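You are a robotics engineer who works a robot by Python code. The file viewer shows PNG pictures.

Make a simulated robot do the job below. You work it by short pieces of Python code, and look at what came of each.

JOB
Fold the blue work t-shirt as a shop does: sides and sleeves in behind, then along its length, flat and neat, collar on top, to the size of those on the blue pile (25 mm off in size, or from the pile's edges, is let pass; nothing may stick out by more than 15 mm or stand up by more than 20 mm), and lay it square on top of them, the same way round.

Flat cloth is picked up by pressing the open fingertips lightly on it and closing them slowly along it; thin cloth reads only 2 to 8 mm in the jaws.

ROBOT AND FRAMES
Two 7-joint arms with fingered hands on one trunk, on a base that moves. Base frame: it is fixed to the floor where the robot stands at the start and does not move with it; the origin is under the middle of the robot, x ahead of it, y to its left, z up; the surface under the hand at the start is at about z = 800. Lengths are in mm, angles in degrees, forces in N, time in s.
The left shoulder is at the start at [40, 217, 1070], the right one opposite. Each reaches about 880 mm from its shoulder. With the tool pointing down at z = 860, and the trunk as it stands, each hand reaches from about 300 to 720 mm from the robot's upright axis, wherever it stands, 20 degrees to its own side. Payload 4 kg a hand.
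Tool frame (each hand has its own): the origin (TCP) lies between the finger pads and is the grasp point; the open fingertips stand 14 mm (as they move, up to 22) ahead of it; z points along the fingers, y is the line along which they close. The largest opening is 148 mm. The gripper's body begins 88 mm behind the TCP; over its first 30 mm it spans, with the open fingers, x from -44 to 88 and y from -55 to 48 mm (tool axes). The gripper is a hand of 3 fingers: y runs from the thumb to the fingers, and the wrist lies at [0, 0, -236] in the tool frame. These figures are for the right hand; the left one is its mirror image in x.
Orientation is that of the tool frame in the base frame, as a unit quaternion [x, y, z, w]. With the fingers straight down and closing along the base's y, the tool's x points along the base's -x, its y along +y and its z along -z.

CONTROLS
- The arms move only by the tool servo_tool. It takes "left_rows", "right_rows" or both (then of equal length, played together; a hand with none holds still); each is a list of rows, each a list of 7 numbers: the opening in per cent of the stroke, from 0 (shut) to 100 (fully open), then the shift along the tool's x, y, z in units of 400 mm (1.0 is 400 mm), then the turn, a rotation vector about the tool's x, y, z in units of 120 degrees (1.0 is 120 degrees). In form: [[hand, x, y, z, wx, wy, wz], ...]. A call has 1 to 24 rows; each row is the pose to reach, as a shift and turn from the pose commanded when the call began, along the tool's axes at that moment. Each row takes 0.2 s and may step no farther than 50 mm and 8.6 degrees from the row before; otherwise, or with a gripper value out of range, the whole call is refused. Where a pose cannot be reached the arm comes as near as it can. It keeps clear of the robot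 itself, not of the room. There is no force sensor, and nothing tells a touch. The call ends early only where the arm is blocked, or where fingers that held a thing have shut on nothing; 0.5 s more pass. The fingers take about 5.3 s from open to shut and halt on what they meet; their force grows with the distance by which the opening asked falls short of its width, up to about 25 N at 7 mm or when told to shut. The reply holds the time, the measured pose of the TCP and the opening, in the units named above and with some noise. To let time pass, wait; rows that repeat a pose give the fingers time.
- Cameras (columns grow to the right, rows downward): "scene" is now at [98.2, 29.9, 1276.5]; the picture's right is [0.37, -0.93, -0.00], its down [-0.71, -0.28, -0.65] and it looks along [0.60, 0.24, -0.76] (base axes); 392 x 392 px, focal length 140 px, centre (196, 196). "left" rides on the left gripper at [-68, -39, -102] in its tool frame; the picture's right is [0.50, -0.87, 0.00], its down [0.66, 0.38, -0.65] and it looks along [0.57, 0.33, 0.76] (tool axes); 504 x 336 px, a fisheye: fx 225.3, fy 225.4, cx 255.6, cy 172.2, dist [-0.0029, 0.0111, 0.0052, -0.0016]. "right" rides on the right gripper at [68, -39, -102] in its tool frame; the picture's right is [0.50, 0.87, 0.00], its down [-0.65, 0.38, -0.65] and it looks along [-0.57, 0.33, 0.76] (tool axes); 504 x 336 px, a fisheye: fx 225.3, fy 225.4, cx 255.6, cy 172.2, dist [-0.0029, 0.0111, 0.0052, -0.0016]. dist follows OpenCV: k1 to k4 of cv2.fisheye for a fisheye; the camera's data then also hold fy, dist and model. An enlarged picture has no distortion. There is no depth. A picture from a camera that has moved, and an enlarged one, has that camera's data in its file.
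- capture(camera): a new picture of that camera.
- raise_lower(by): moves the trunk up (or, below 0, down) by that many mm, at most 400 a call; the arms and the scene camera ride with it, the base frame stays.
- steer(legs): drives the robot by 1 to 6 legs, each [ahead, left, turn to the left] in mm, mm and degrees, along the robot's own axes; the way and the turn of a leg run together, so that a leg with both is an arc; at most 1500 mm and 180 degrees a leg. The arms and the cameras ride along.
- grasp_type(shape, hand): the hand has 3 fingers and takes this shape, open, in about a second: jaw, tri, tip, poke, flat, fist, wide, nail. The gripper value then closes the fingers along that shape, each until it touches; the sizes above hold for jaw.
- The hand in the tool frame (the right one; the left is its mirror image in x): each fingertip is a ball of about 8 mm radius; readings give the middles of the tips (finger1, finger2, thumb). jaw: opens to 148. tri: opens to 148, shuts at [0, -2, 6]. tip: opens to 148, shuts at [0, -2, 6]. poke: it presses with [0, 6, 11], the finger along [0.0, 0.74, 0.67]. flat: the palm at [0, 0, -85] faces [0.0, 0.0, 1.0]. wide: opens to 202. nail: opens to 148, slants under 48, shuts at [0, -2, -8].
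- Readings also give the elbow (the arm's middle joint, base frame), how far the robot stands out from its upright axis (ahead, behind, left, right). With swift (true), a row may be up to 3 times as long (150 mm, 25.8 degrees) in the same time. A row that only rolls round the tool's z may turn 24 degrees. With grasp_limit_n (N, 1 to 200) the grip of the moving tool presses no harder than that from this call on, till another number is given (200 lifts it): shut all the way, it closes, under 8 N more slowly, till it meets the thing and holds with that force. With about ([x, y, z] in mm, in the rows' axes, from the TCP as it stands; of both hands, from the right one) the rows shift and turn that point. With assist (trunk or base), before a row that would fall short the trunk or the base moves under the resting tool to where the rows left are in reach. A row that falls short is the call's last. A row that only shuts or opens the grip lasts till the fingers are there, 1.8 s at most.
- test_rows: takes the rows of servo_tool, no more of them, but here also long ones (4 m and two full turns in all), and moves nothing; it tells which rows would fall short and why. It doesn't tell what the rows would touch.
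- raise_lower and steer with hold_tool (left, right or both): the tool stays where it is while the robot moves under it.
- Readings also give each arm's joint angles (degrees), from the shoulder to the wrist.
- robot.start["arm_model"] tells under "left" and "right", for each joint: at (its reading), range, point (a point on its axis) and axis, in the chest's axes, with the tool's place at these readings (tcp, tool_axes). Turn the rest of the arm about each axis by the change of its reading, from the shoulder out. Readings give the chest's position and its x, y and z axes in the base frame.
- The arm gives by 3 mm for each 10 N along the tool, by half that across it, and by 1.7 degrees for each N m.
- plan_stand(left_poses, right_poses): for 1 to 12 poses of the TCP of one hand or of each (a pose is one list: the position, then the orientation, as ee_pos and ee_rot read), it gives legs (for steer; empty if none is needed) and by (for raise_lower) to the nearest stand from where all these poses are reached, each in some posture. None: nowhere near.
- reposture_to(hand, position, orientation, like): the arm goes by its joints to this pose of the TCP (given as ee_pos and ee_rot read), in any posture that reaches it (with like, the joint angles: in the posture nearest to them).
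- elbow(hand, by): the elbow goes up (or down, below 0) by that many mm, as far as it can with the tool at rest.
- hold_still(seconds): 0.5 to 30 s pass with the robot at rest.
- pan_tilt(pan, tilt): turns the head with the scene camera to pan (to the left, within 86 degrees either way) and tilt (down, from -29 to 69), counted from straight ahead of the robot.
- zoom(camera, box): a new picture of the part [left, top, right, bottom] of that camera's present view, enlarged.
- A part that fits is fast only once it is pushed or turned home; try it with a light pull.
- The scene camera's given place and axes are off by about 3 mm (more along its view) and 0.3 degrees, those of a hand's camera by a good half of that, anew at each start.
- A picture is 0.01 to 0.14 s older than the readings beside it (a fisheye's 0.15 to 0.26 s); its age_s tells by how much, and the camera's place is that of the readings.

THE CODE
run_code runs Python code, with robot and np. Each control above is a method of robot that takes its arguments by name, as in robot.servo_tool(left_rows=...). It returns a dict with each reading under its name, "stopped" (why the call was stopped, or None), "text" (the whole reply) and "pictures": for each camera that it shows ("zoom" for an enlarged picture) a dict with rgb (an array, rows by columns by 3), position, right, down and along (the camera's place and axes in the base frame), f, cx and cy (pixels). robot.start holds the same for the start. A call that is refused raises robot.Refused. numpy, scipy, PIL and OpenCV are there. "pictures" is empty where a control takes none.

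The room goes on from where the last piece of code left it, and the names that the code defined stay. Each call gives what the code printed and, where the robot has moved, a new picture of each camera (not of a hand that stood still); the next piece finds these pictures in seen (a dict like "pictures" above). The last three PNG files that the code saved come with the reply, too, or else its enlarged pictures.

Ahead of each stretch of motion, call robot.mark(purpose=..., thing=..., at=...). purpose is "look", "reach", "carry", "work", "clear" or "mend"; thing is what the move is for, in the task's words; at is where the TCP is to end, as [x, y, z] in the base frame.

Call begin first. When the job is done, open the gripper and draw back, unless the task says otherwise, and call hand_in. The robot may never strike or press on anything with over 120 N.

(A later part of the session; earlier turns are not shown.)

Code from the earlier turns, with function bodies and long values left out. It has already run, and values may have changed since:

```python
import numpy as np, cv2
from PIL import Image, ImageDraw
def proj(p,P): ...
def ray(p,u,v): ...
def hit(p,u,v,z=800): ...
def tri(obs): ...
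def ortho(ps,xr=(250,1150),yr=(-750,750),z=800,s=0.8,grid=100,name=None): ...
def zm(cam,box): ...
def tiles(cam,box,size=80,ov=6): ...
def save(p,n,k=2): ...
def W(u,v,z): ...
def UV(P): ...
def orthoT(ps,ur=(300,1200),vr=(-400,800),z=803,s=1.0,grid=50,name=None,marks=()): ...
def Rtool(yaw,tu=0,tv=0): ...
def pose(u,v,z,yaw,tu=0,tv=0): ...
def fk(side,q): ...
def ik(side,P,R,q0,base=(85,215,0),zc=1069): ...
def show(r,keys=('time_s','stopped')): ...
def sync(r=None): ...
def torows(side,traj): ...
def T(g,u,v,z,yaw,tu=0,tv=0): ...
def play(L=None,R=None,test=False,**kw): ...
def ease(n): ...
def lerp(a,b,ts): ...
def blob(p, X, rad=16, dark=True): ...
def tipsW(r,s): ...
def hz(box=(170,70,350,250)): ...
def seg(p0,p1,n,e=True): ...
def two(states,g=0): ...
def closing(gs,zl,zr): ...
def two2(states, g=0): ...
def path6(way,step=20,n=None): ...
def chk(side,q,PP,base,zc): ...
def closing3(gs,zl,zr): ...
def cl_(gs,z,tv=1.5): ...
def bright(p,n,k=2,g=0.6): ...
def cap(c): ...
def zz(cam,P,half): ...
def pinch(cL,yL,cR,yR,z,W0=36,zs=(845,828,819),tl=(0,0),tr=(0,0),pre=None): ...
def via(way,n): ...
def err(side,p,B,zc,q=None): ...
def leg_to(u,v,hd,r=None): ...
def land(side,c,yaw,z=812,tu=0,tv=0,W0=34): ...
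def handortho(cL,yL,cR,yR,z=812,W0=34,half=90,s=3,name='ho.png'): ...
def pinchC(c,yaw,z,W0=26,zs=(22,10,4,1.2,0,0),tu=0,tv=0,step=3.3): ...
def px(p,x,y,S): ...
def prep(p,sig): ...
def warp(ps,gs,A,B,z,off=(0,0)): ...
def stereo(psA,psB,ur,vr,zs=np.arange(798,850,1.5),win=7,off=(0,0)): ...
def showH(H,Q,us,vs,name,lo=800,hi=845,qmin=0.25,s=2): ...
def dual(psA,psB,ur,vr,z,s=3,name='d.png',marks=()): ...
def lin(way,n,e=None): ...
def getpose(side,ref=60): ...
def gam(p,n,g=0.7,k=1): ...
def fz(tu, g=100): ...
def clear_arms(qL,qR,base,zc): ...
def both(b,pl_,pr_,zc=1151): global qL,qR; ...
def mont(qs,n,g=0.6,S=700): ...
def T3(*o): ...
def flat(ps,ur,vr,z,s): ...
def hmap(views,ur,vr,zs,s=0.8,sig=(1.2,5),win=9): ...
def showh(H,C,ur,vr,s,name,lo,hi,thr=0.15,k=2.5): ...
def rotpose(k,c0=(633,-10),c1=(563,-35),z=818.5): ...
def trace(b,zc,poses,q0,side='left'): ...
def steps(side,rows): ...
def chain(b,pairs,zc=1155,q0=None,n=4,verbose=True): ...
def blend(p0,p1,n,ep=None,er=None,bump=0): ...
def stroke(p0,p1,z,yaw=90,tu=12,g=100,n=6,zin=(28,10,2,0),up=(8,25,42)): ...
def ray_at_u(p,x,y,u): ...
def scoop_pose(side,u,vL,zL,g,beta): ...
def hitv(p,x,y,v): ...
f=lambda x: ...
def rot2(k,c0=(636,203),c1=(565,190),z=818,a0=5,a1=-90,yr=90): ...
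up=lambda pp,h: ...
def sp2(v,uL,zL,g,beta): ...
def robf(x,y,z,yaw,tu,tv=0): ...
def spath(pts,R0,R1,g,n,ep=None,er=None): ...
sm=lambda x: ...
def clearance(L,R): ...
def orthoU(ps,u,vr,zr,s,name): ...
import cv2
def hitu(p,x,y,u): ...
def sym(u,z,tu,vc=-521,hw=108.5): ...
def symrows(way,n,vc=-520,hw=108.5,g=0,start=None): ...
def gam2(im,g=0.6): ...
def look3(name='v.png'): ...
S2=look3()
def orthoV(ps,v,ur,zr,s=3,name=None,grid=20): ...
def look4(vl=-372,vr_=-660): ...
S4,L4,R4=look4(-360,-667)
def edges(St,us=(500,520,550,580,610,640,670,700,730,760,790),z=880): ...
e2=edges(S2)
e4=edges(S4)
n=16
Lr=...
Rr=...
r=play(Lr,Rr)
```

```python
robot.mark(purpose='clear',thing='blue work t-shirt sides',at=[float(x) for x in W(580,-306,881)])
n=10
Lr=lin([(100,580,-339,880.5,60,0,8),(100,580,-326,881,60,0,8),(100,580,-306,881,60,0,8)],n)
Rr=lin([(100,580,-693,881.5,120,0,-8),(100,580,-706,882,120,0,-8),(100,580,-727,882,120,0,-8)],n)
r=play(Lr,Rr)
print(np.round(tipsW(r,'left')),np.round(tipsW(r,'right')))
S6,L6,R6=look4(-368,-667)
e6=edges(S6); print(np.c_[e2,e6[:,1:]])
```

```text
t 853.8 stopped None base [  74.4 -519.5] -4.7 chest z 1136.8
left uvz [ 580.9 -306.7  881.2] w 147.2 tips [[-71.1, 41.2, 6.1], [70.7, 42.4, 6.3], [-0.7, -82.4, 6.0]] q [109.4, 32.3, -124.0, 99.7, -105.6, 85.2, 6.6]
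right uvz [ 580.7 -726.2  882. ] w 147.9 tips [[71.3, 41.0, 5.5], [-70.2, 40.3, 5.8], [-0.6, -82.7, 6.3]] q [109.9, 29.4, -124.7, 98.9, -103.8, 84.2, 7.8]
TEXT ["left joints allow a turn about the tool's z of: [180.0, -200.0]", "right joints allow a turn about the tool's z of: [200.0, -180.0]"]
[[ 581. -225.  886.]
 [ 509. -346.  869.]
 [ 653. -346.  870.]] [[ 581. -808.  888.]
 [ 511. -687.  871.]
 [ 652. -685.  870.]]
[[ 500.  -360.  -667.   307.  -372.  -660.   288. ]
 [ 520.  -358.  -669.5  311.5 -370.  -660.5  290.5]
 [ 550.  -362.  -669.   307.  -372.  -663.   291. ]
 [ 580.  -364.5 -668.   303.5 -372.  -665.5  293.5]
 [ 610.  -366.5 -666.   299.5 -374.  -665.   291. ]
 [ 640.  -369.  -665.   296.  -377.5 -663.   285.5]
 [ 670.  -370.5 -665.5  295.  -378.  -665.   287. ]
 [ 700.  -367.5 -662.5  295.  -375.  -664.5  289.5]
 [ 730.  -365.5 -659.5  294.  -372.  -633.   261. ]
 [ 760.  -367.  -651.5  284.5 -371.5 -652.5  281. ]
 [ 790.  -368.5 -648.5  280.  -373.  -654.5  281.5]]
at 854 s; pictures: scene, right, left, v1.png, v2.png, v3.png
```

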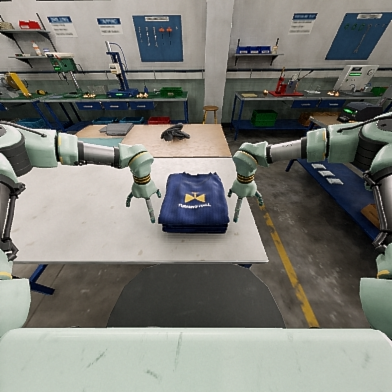

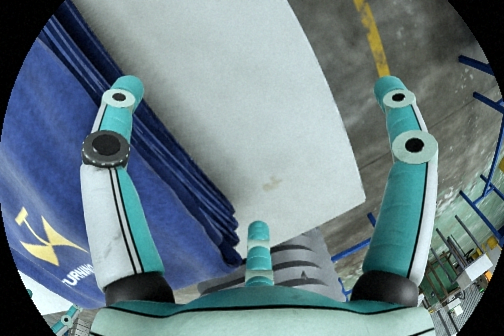

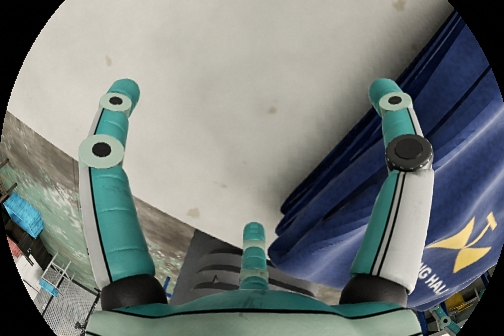

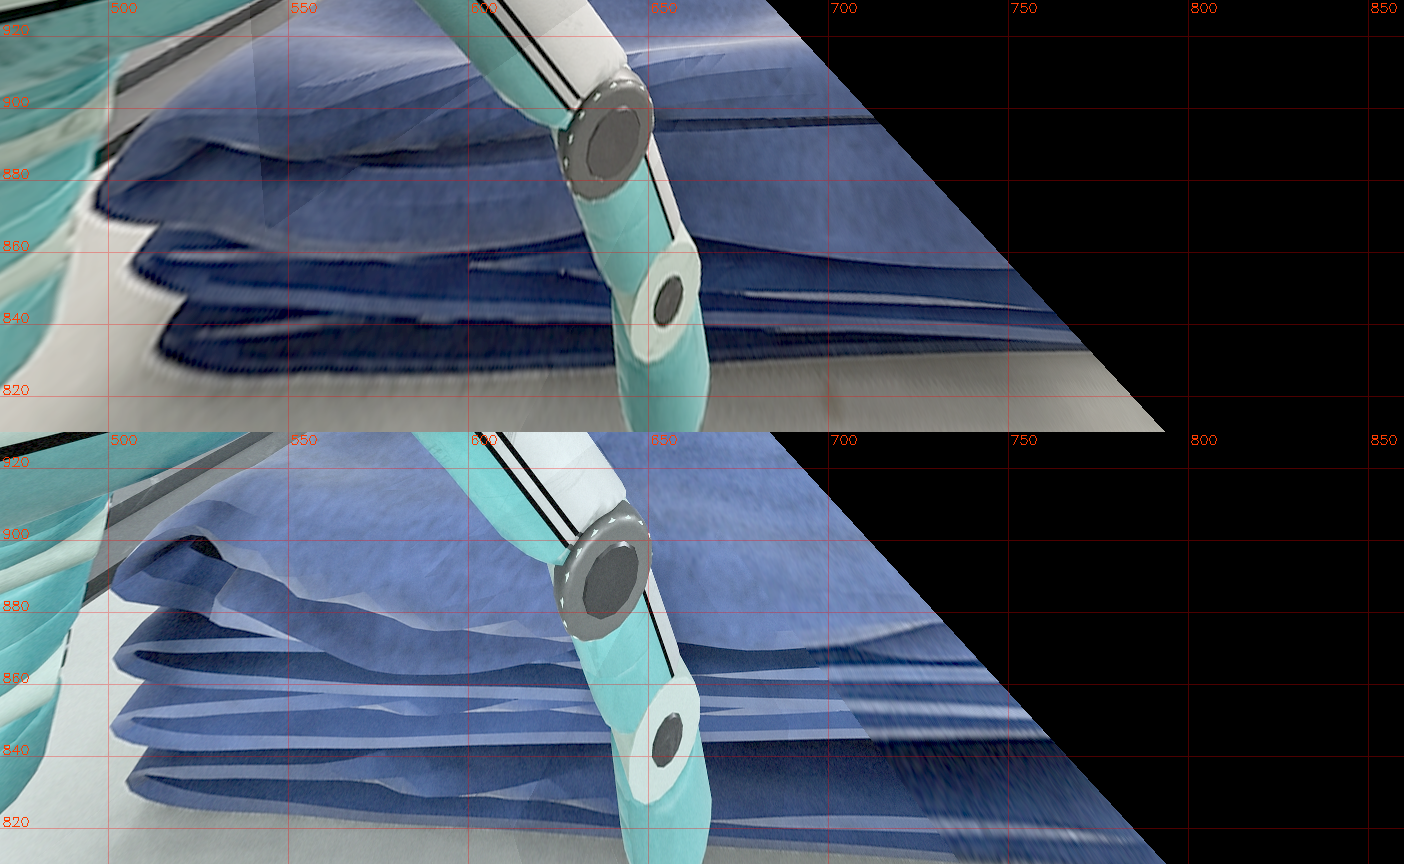

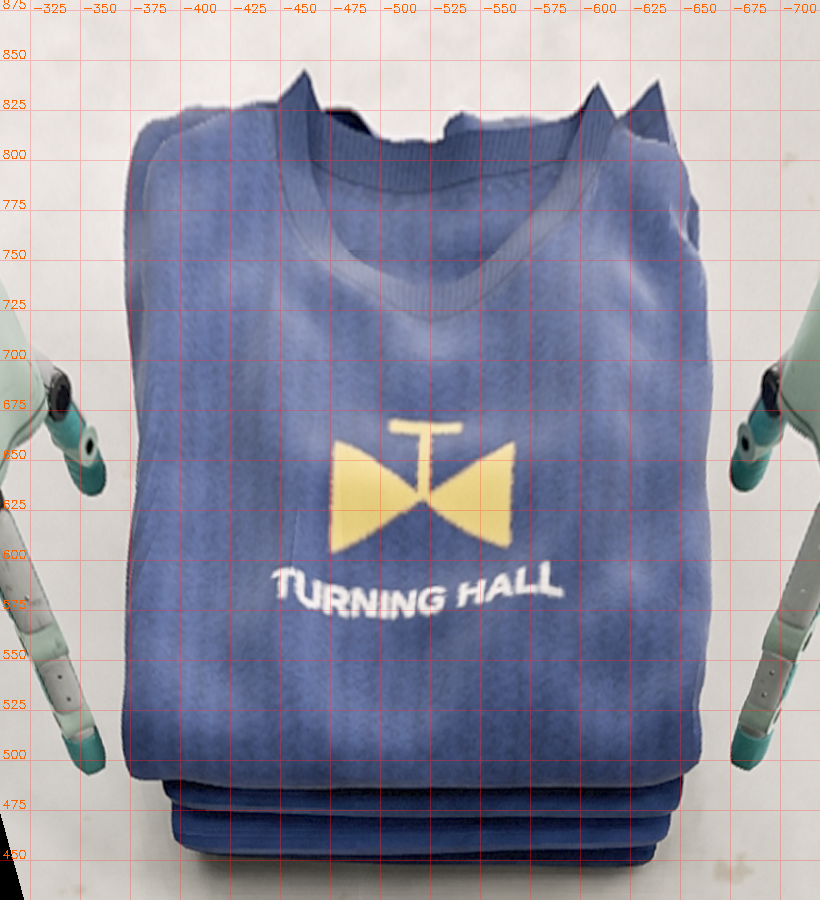

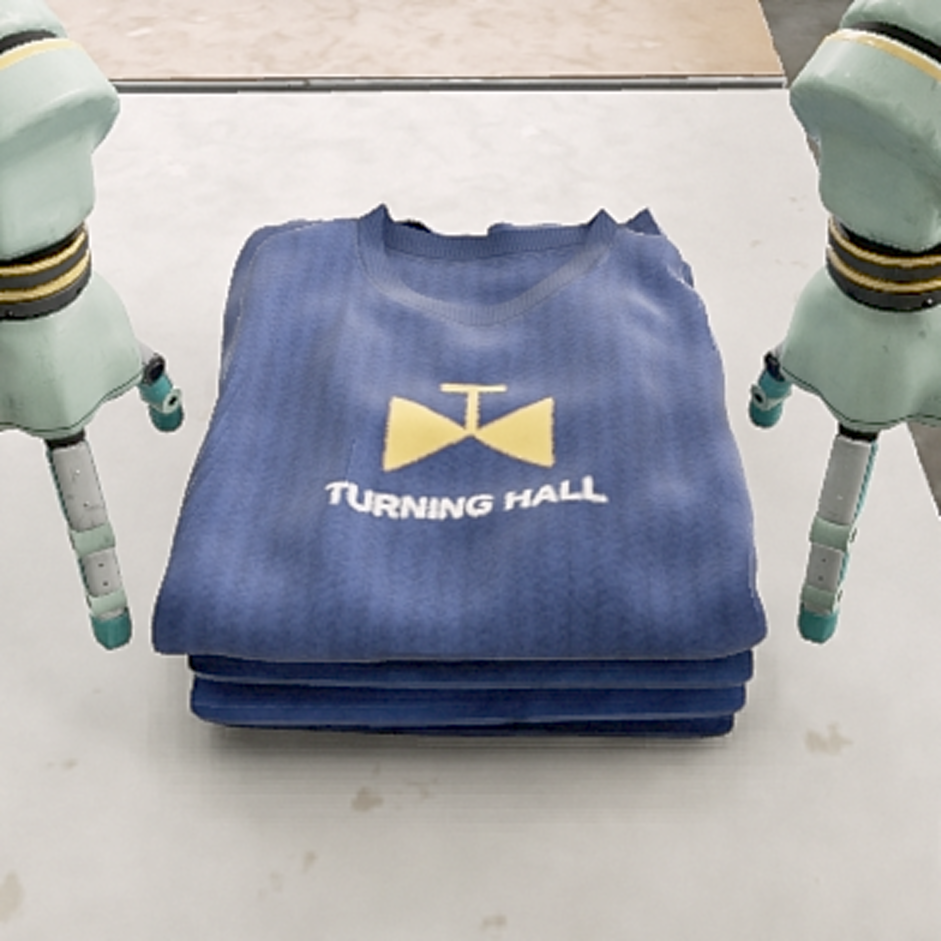

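```python
ur=(470,860); vr=(-690,-345)
zs=np.arange(860,920,2.0)
H,C=hmap([S6,L6,R6],ur,vr,zs)
showh(H,C,ur,vr,0.8,'h.png',860,915)
a=orthoT(L6,(470,760),(-690,-345),892,2.0,25,'a.png'); b=orthoT(R6,(470,760),(-690,-345),892,2.0,25,'b.png')
im=np.concatenate([np.array(Image.open('a.png')),np.array(Image.open('b.png'))],1)
Image.fromarray(gam2(im,0.7)).save('ab.png')
Image.open('h.png').save('h.png')
```

```text
at 854 s; pictures: b.png, ab.png, h.png
```

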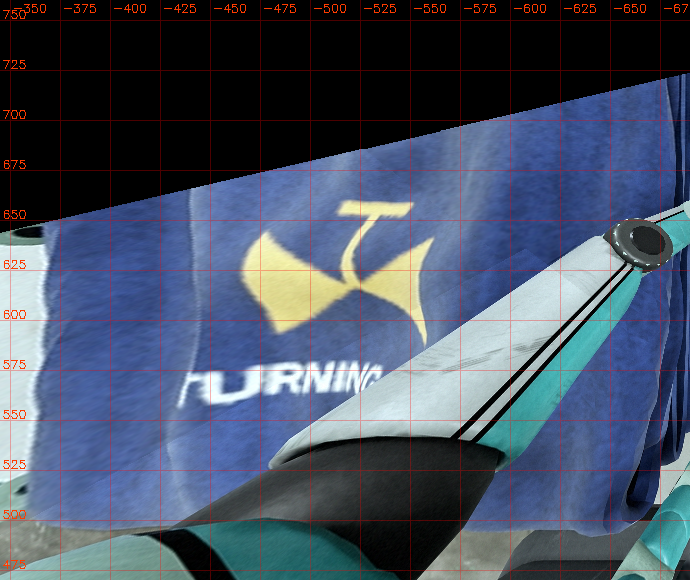

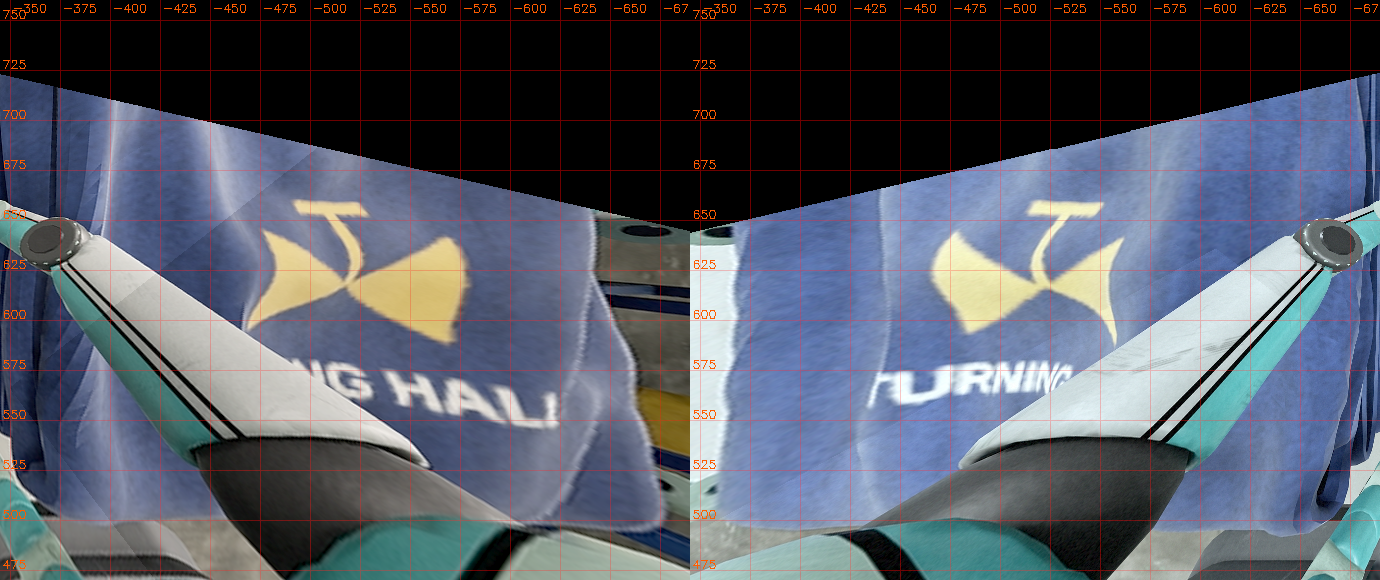

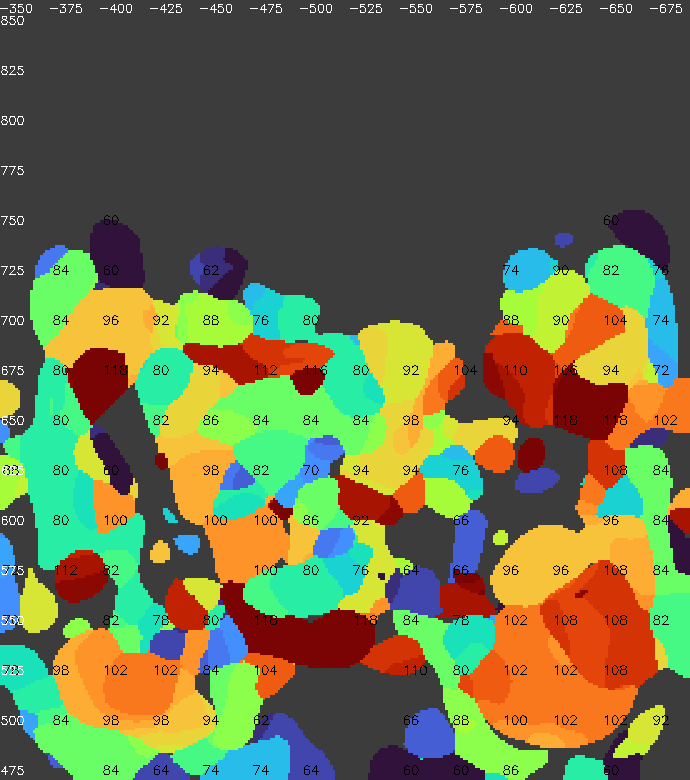

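```python
robot.mark(purpose='work',thing='blue work t-shirt: pat in the bulge at the far left',at=[float(x) for x in W(696,-340,883)])
Lr=via([(100,580,-306,881,60,0,8),(100,630,-302,877,60,0,8),(100,685,-303,874,60,0,8),(100,696,-315,873.5,60,0,8)],10)+lin([(100,696,-315,873.5,60,0,8),(100,696,-324,874,60,0,8),(100,696,-330,876,60,0,8),(100,696,-332,882.5,60,0,8),(100,696,-341,883,60,0,8)],12)
Rr=via([(100,580,-727,882,120,0,-8),(100,630,-730,883,120,0,-8),(100,685,-728,884,120,0,-8),(100,696,-717,884,120,0,-8)],10)+lin([(100,696,-717,884,120,0,-8),(100,696,-708,884,120,0,-8),(100,696,-704,884,120,0,-8),(100,696,-702,884,120,0,-8)],12)
print(steps('left',Lr),steps('right',Rr))
t=play(Lr,Rr,test=True)
```

```text
[16.1  0. ] [15.9  0. ]
every row is in reach
left fingertips at the last pose, as now bent (base frame): [[673.0, -316.0, 888.0], [591.0, -431.0, 871.0], [734.0, -443.0, 872.0]]
right fingertips at the last pose, as now bent (base frame): [[630.0, -838.0, 889.0], [569.0, -711.0, 872.0], [710.0, -722.0, 872.0]]
at 854 s; pictures: scene
```

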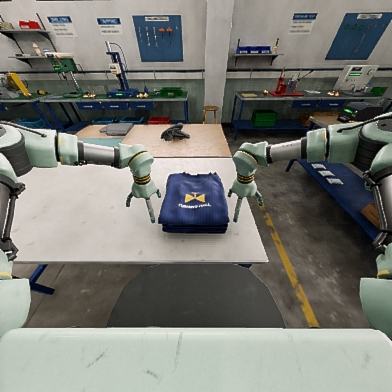

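```python
r=play(Lr,Rr)
print(np.round(tipsW(r,'left')),np.round(tipsW(r,'right')))
S7,L7,R7=look4(-378,-662)
```

```text
t 858.8 stopped None base [  74.4 -519.5] -4.6 chest z 1136.8
left uvz [ 697.1 -340.8  883.8] w 146.4 tips [[-71.1, 41.2, 6.1], [68.9, 41.3, 6.2], [-0.4, -80.6, 6.3]] q [102.5, 16.3, -122.6, 62.1, -98.0, 90.5, -16.8]
right uvz [ 696.6 -701.7  883.9] w 147.9 tips [[71.3, 41.0, 5.5], [-70.2, 40.3, 5.8], [-0.6, -82.7, 6.3]] q [102.8, 14.9, -123.9, 61.4, -96.5, 90.0, -16.8]
TEXT ["left joints allow a turn about the tool's z of: [150.0, -190.0]", "right joints allow a turn about the tool's z of: [190.0, -150.0]"]
[[ 697. -259.  889.]
 [ 627. -378.  872.]
 [ 767. -380.  872.]] [[ 697. -784.  890.]
 [ 627. -662.  873.]
 [ 768. -661.  872.]]
at 859 s; pictures: scene, right, left, v1.png, v2.png, v3.png
```

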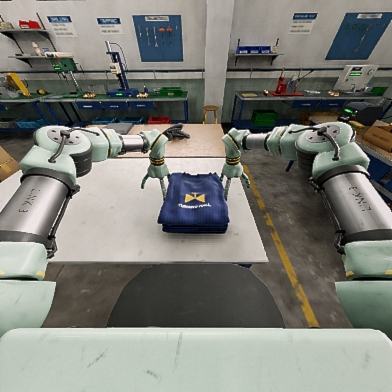

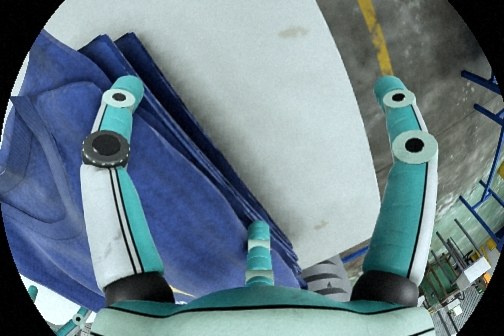

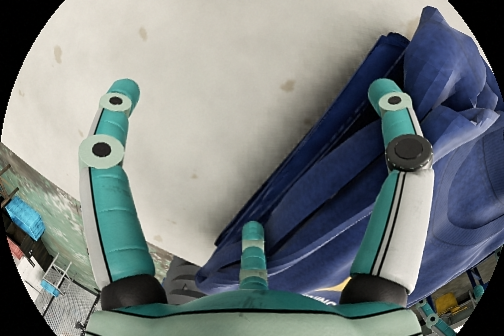

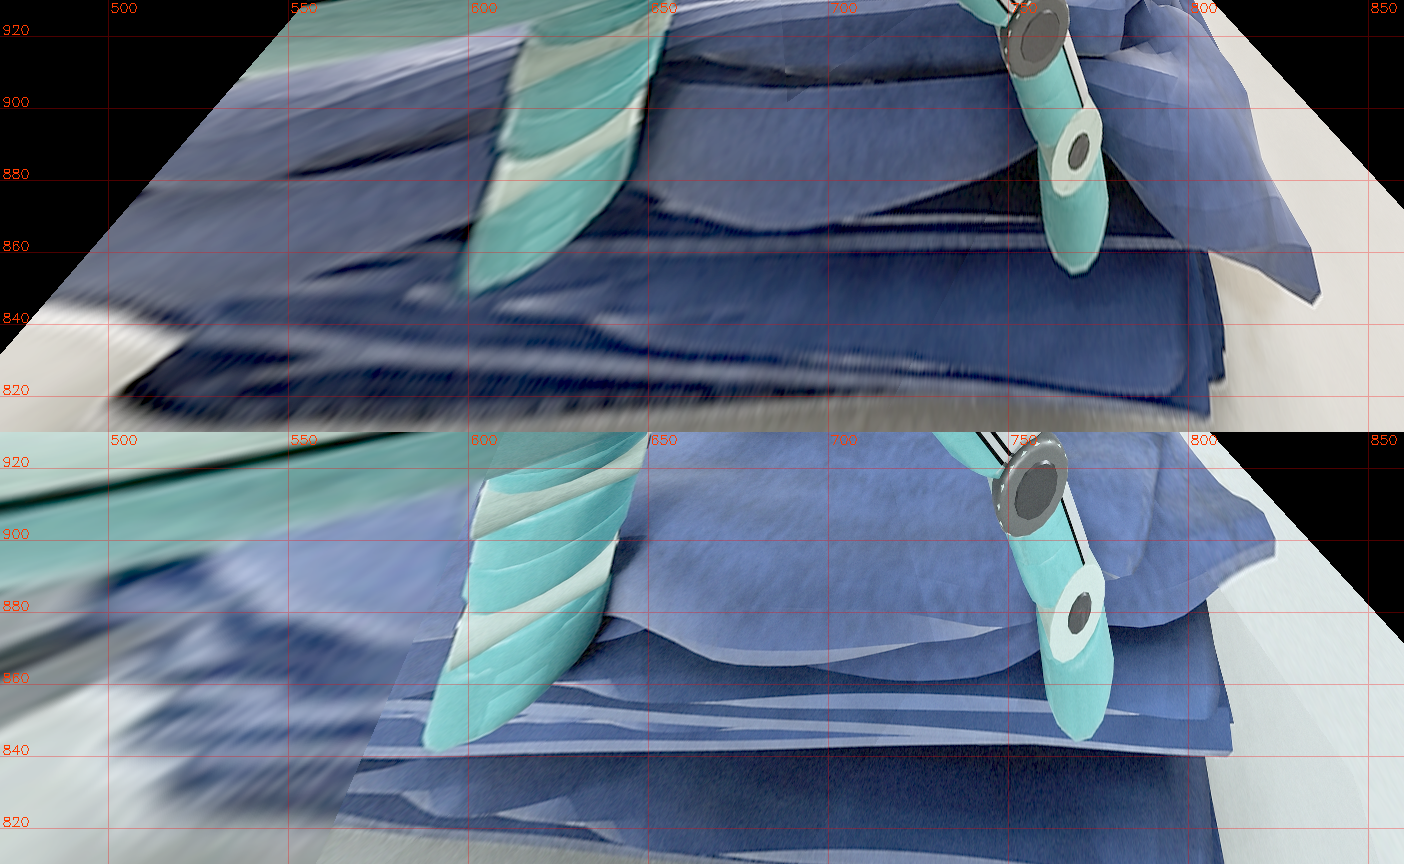

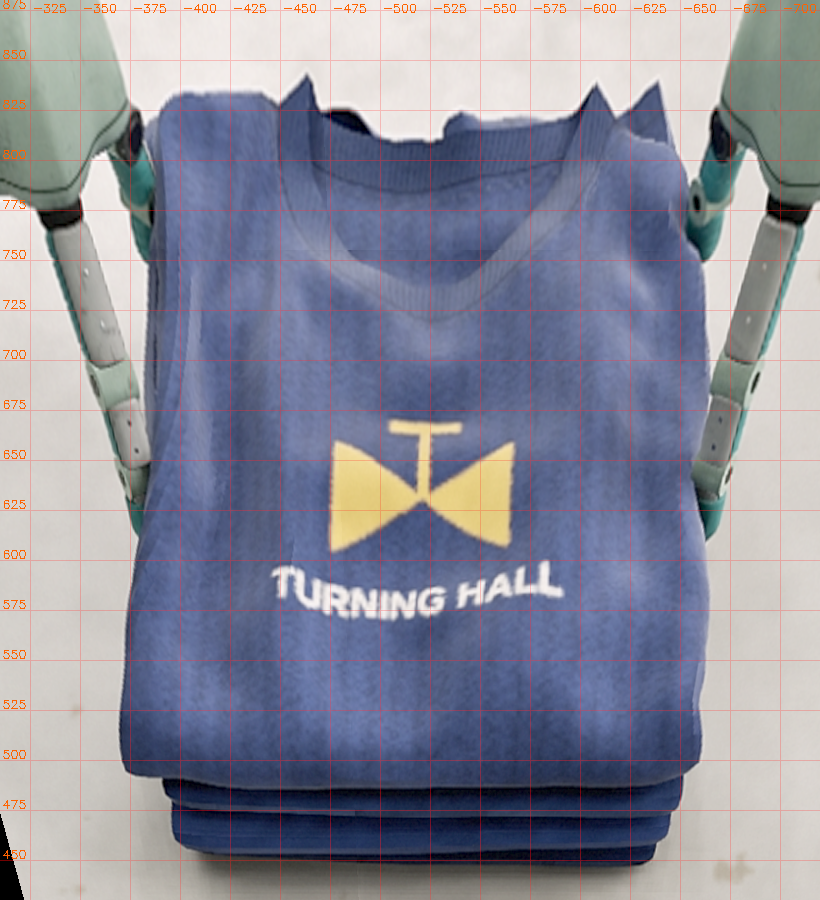

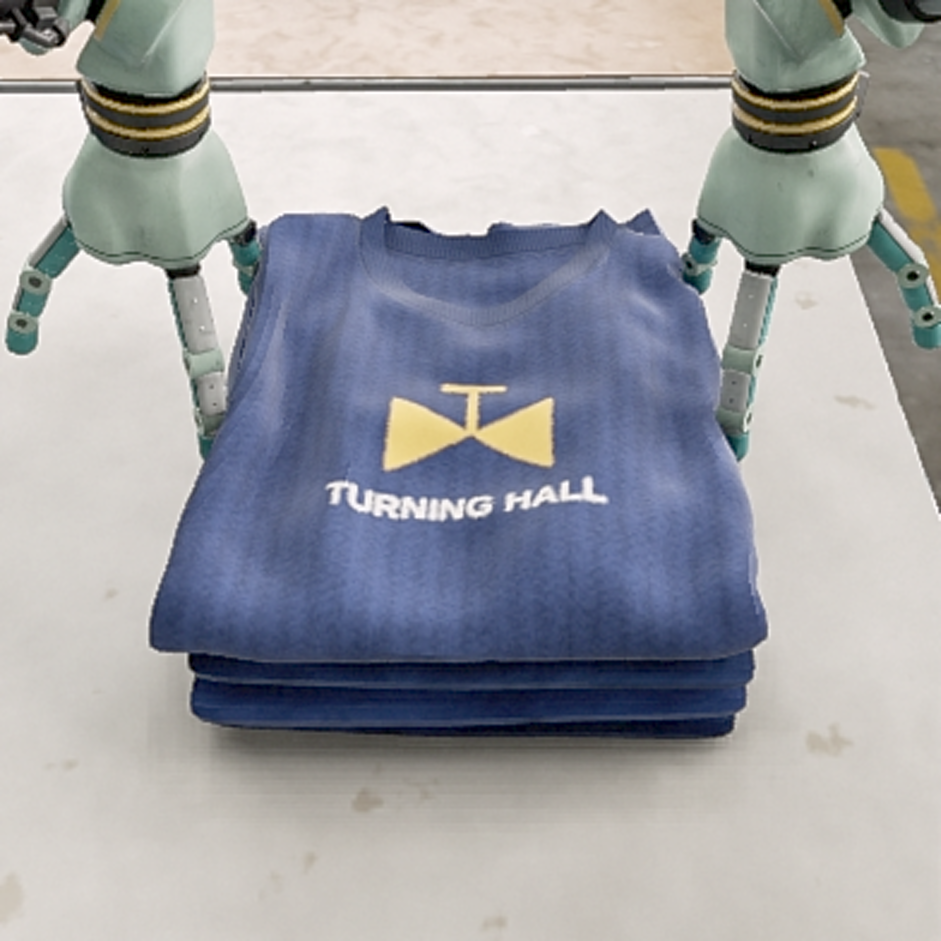

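```python
robot.mark(purpose='clear',thing='blue work t-shirt sides',at=[float(x) for x in W(696,-304,881)])
n=10
Lr=lin([(100,696,-341,883,60,0,8),(100,696,-331,882,60,0,8),(100,696,-320,878,60,0,8),(100,696,-304,880,60,0,8)],n)
Rr=lin([(100,696,-702,884,120,0,-8),(100,696,-712,883,120,0,-8),(100,696,-730,886,120,0,-8)],n)
r=play(Lr,Rr)
S8,L8,R8=look4(-374,-665)
e8=edges(S8); print(np.c_[e2,e8[:,1:]])
```

```text
t 861.9 stopped None base [  74.4 -519.5] -4.7 chest z 1136.8
left uvz [ 696.9 -304.6  880.6] w 146.9 tips [[-71.1, 41.2, 6.1], [70.3, 41.0, 5.3], [0.7, -82.1, 5.8]] q [102.7, 20.4, -123.3, 63.5, -98.5, 89.4, -18.8]
right uvz [ 697.2 -729.5  885.7] w 147.9 tips [[71.3, 41.0, 5.5], [-70.2, 40.3, 5.8], [-0.6, -82.7, 6.3]] q [103.4, 17.9, -124.5, 62.3, -96.7, 89.7, -18.9]
TEXT ["left joints allow a turn about the tool's z of: [150.0, -190.0]", "right joints allow a turn about the tool's z of: [190.0, -150.0]"]
[[ 500.  -360.  -667.   307.  -370.5 -660.   289.5]
 [ 520.  -358.  -669.5  311.5 -368.5 -660.5  292. ]
 [ 550.  -362.  -669.   307.  -370.5 -662.5  292. ]
 [ 580.  -364.5 -668.   303.5 -370.5 -665.   294.5]
 [ 610.  -366.5 -666.   299.5 -373.  -663.   290. ]
 [ 640.  -369.  -665.   296.  -376.  -662.   286. ]
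 [ 670.  -370.5 -665.5  295.  -377.5 -664.5  287. ]
 [ 700.  -367.5 -662.5  295.  -375.  -665.   290. ]
 [ 730.  -365.5 -659.5  294.  -375.  -663.   288. ]
 [ 760.  -367.  -651.5  284.5 -377.  -659.5  282.5]
 [ 790.  -368.5 -648.5  280.  -375.  -654.   279. ]]
at 862 s; pictures: scene, right, left, v1.png, v2.png, v3.png
```

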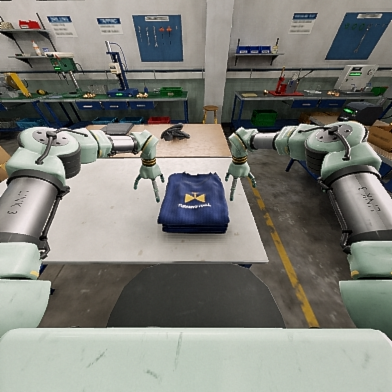

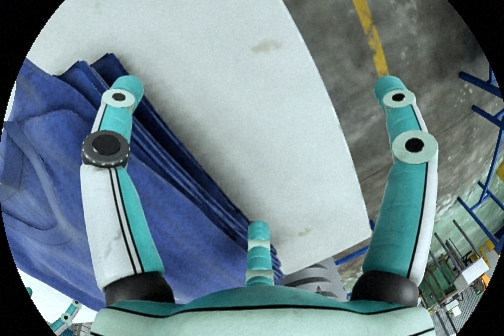

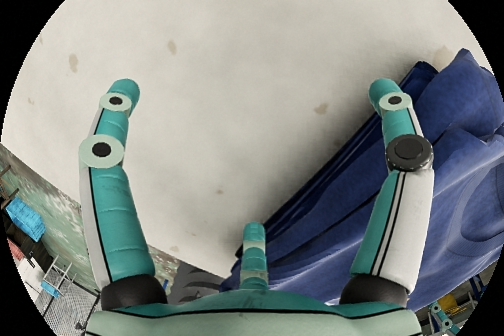

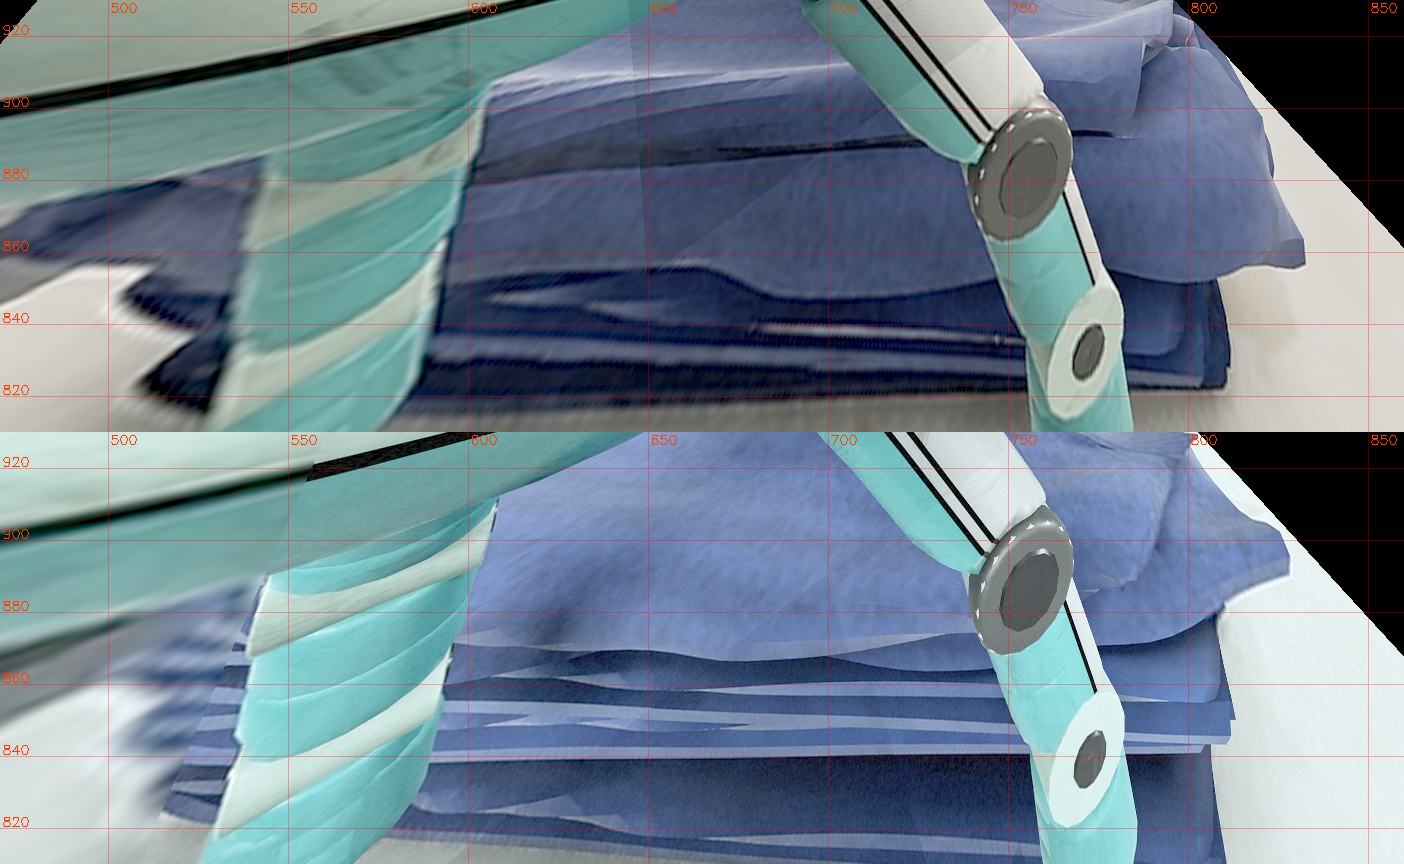

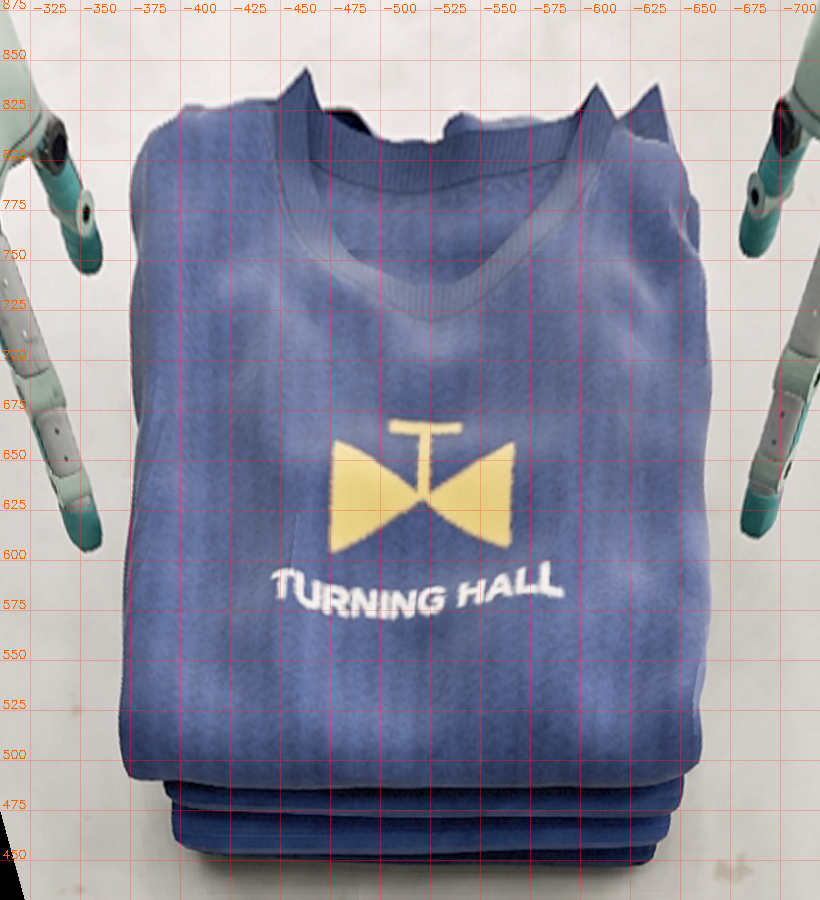

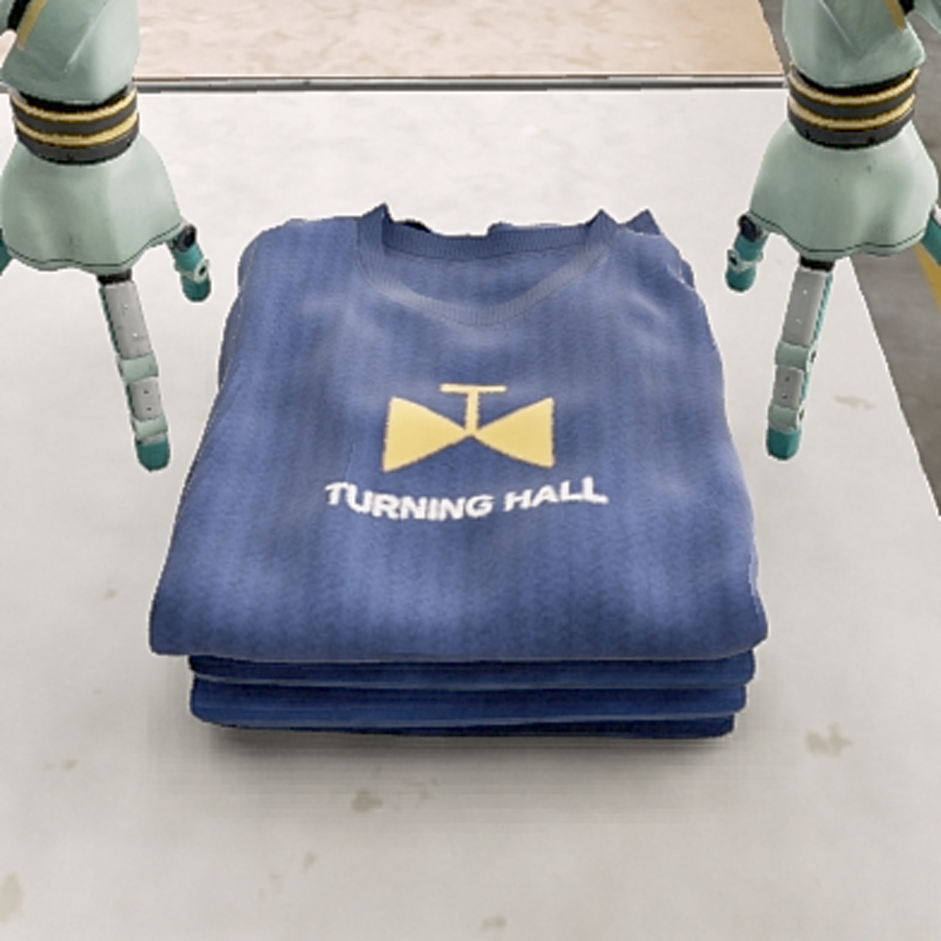

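```python
robot.mark(purpose='reach',thing='right hem corner of the blue work t-shirt',at=[float(x) for x in W(775,-620,985)])
n=14
Lr=via([(100,696,-304,880,60,0,8),(100,705,-305,930,66,4,6),(100,740,-350,975,80,13,2),(100,775,-410,985,90,20,0)],n)
Rr=via([(100,696,-730,886,120,0,-8),(100,705,-729,934,114,4,-6),(100,740,-682,977,100,13,-2),(100,775,-622,985,90,20,0)],n)
print(steps('left',Lr),steps('right',Rr))
t=robot.test_rows(left_rows=torows('left',Lr),right_rows=torows('right',Rr)); print(t['text'].split('\n')[0])
if 'every row is in reach' in t['text']:
    r=play(Lr,Rr)
    S9=tiles('scene',[140,160,250,245],64); L9=tiles('left',[60,0,504,300],110); R9=tiles('right',[0,0,444,300],110)
    print(UV(np.array(L9[0]['position'])),UV(np.array(R9[0]['position'])))
    orthoT(L9,(470,880),(-690,-340),875,2.1,25,'a.png'); orthoT(R9,(470,880),(-690,-340),875,2.1,25,'b.png')
    im=np.concatenate([np.array(Image.open('a.png')),np.array(Image.open('b.png'))],1)
    Image.fromarray(gam2(im,0.7)).save('ab.png')
```

```text
[19.5  4.6] [19.5  4.5]
every row is in reach
t 866.0 stopped None base [  74.4 -519.5] -4.7 chest z 1136.8
left uvz [ 776.1 -410.3  985.6] w 146.9 tips [[-71.1, 41.2, 6.1], [70.3, 41.0, 5.3], [0.7, -82.1, 5.8]] q [107.2, 13.3, -113.4, 58.6, -102.5, 80.5, 21.0]
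right uvz [ 775.1 -620.8  985.3] w 147.9 tips [[71.3, 41.0, 5.5], [-70.2, 40.3, 5.8], [-0.6, -82.7, 6.3]] q [107.5, 10.8, -114.7, 57.6, -100.9, 79.5, 22.2]
TEXT ["left joints allow a turn about the tool's z of: [190.0, -150.0]", "right joints allow a turn about the tool's z of: [150.0, -190.0]"]
[ 778.5 -342.5 1095.3] [ 777.1 -689.6 1095.7]
at 866 s; pictures: scene, right, left, a.png, b.png, ab.png
```

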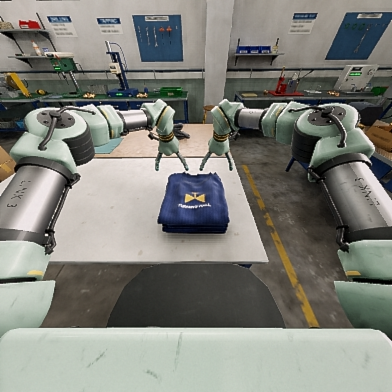

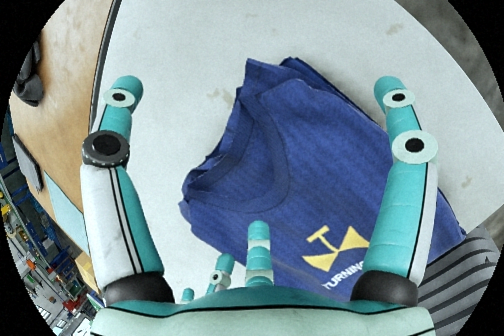

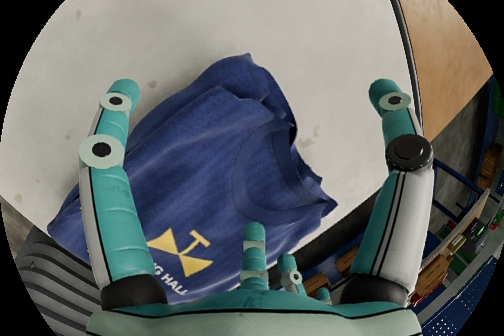

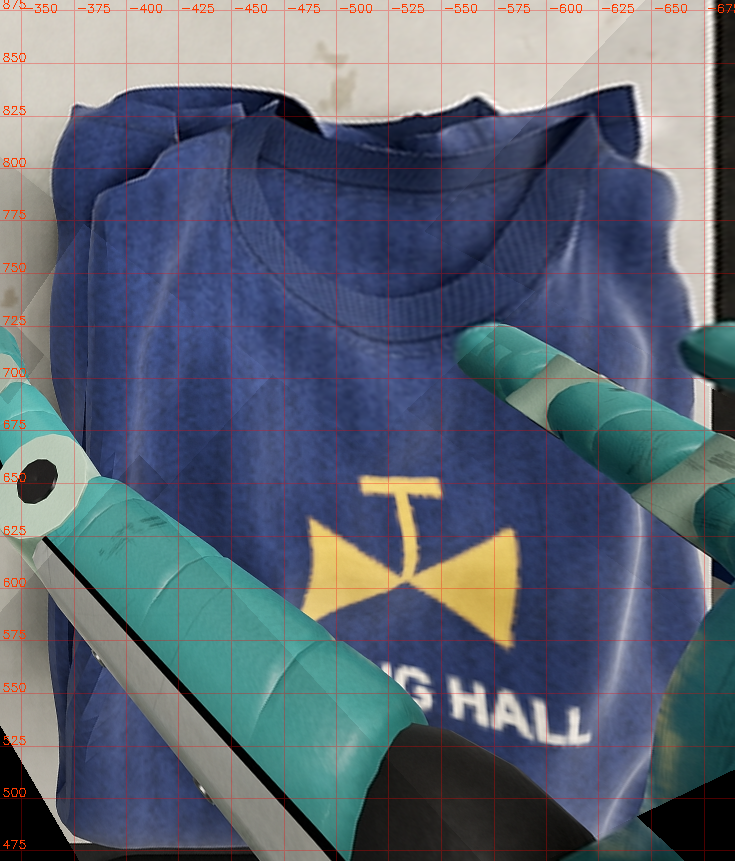

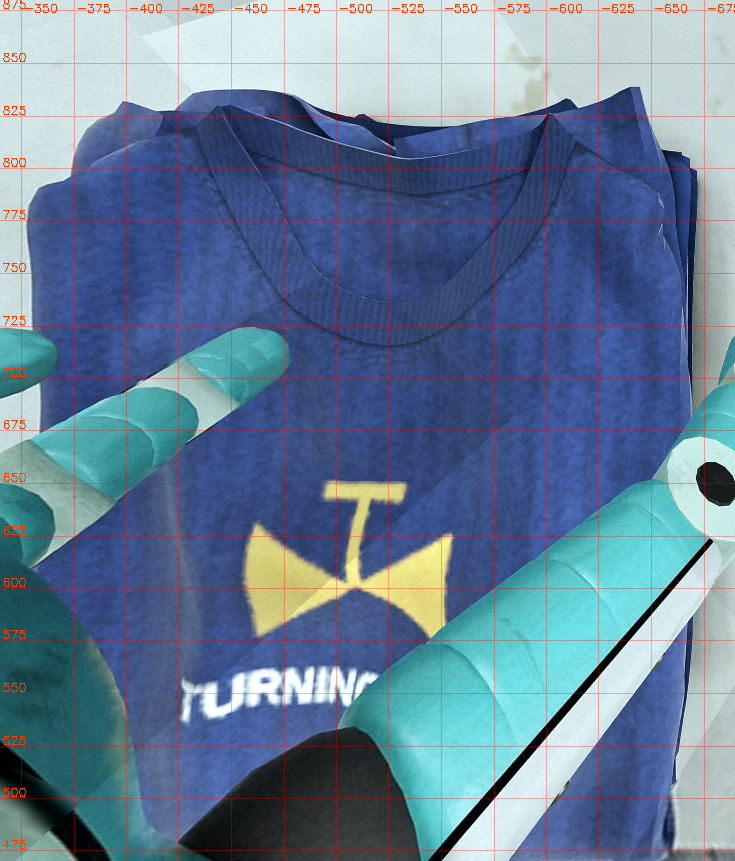

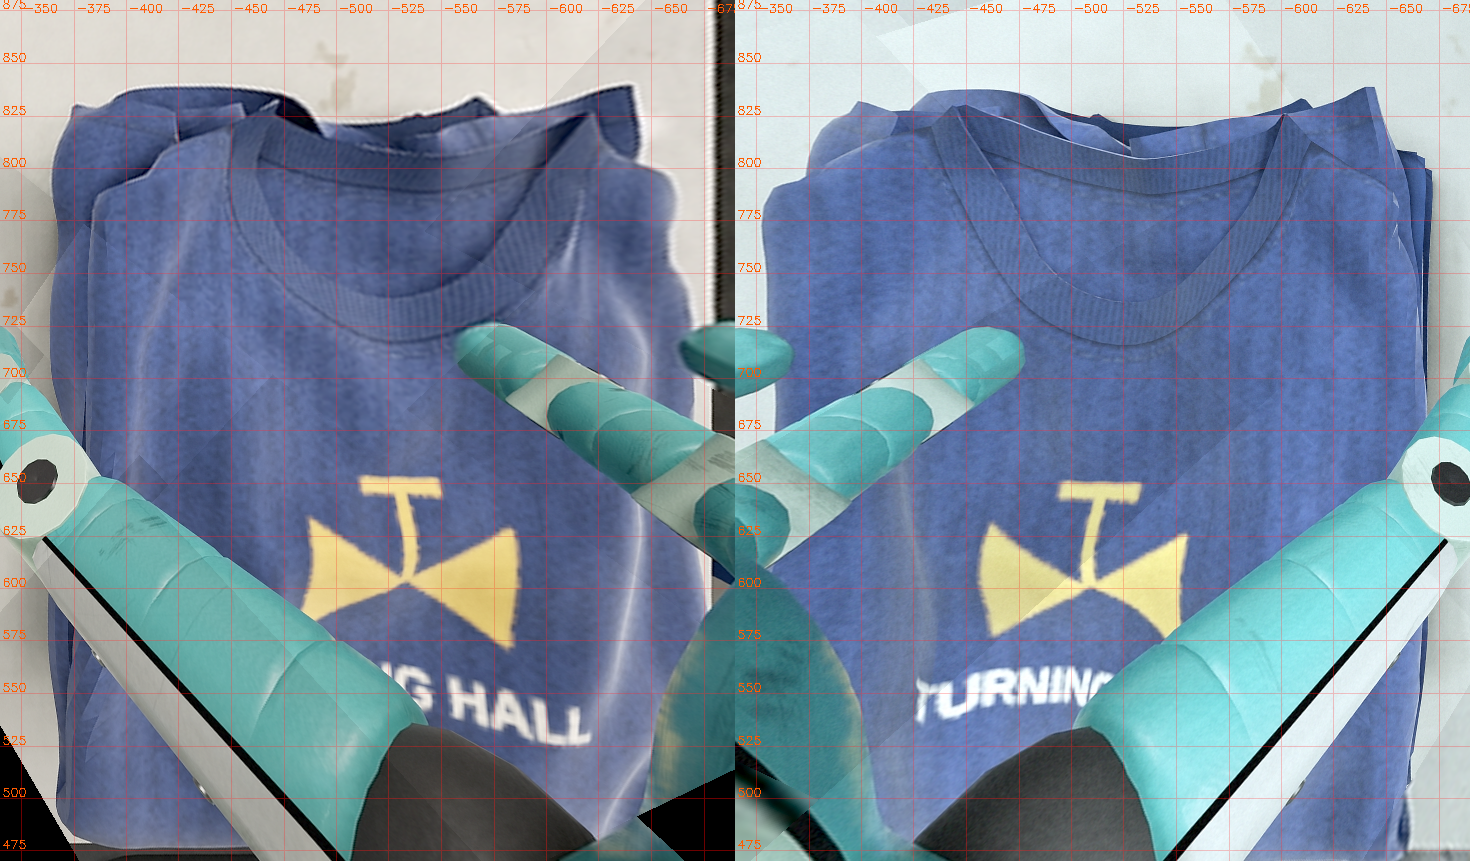

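```python
a=zm('left',[200,40,330,170]); b=zm('right',[170,140,260,230]); c=zm('right',[215,45,305,135]); d=zm('left',[270,140,345,215])
ims=[cv2.resize(gam2(p['rgb'],0.55),(700,700*p['rgb'].shape[0]//p['rgb'].shape[1]),interpolation=cv2.INTER_CUBIC) for p in (a,b,c,d)]
Image.fromarray(np.concatenate([np.concatenate(ims[:2],1),np.concatenate(ims[2:],1)],0)).save('z.png')
ur=(470,860); vr=(-690,-345)
zs=np.arange(856,916,2.0)
H,C=hmap([S9,L9,R9],ur,vr,zs,win=8)
showh(H,C,ur,vr,0.8,'h.png',860,915)
```

```text
at 866 s; pictures: z.png, h.png
```

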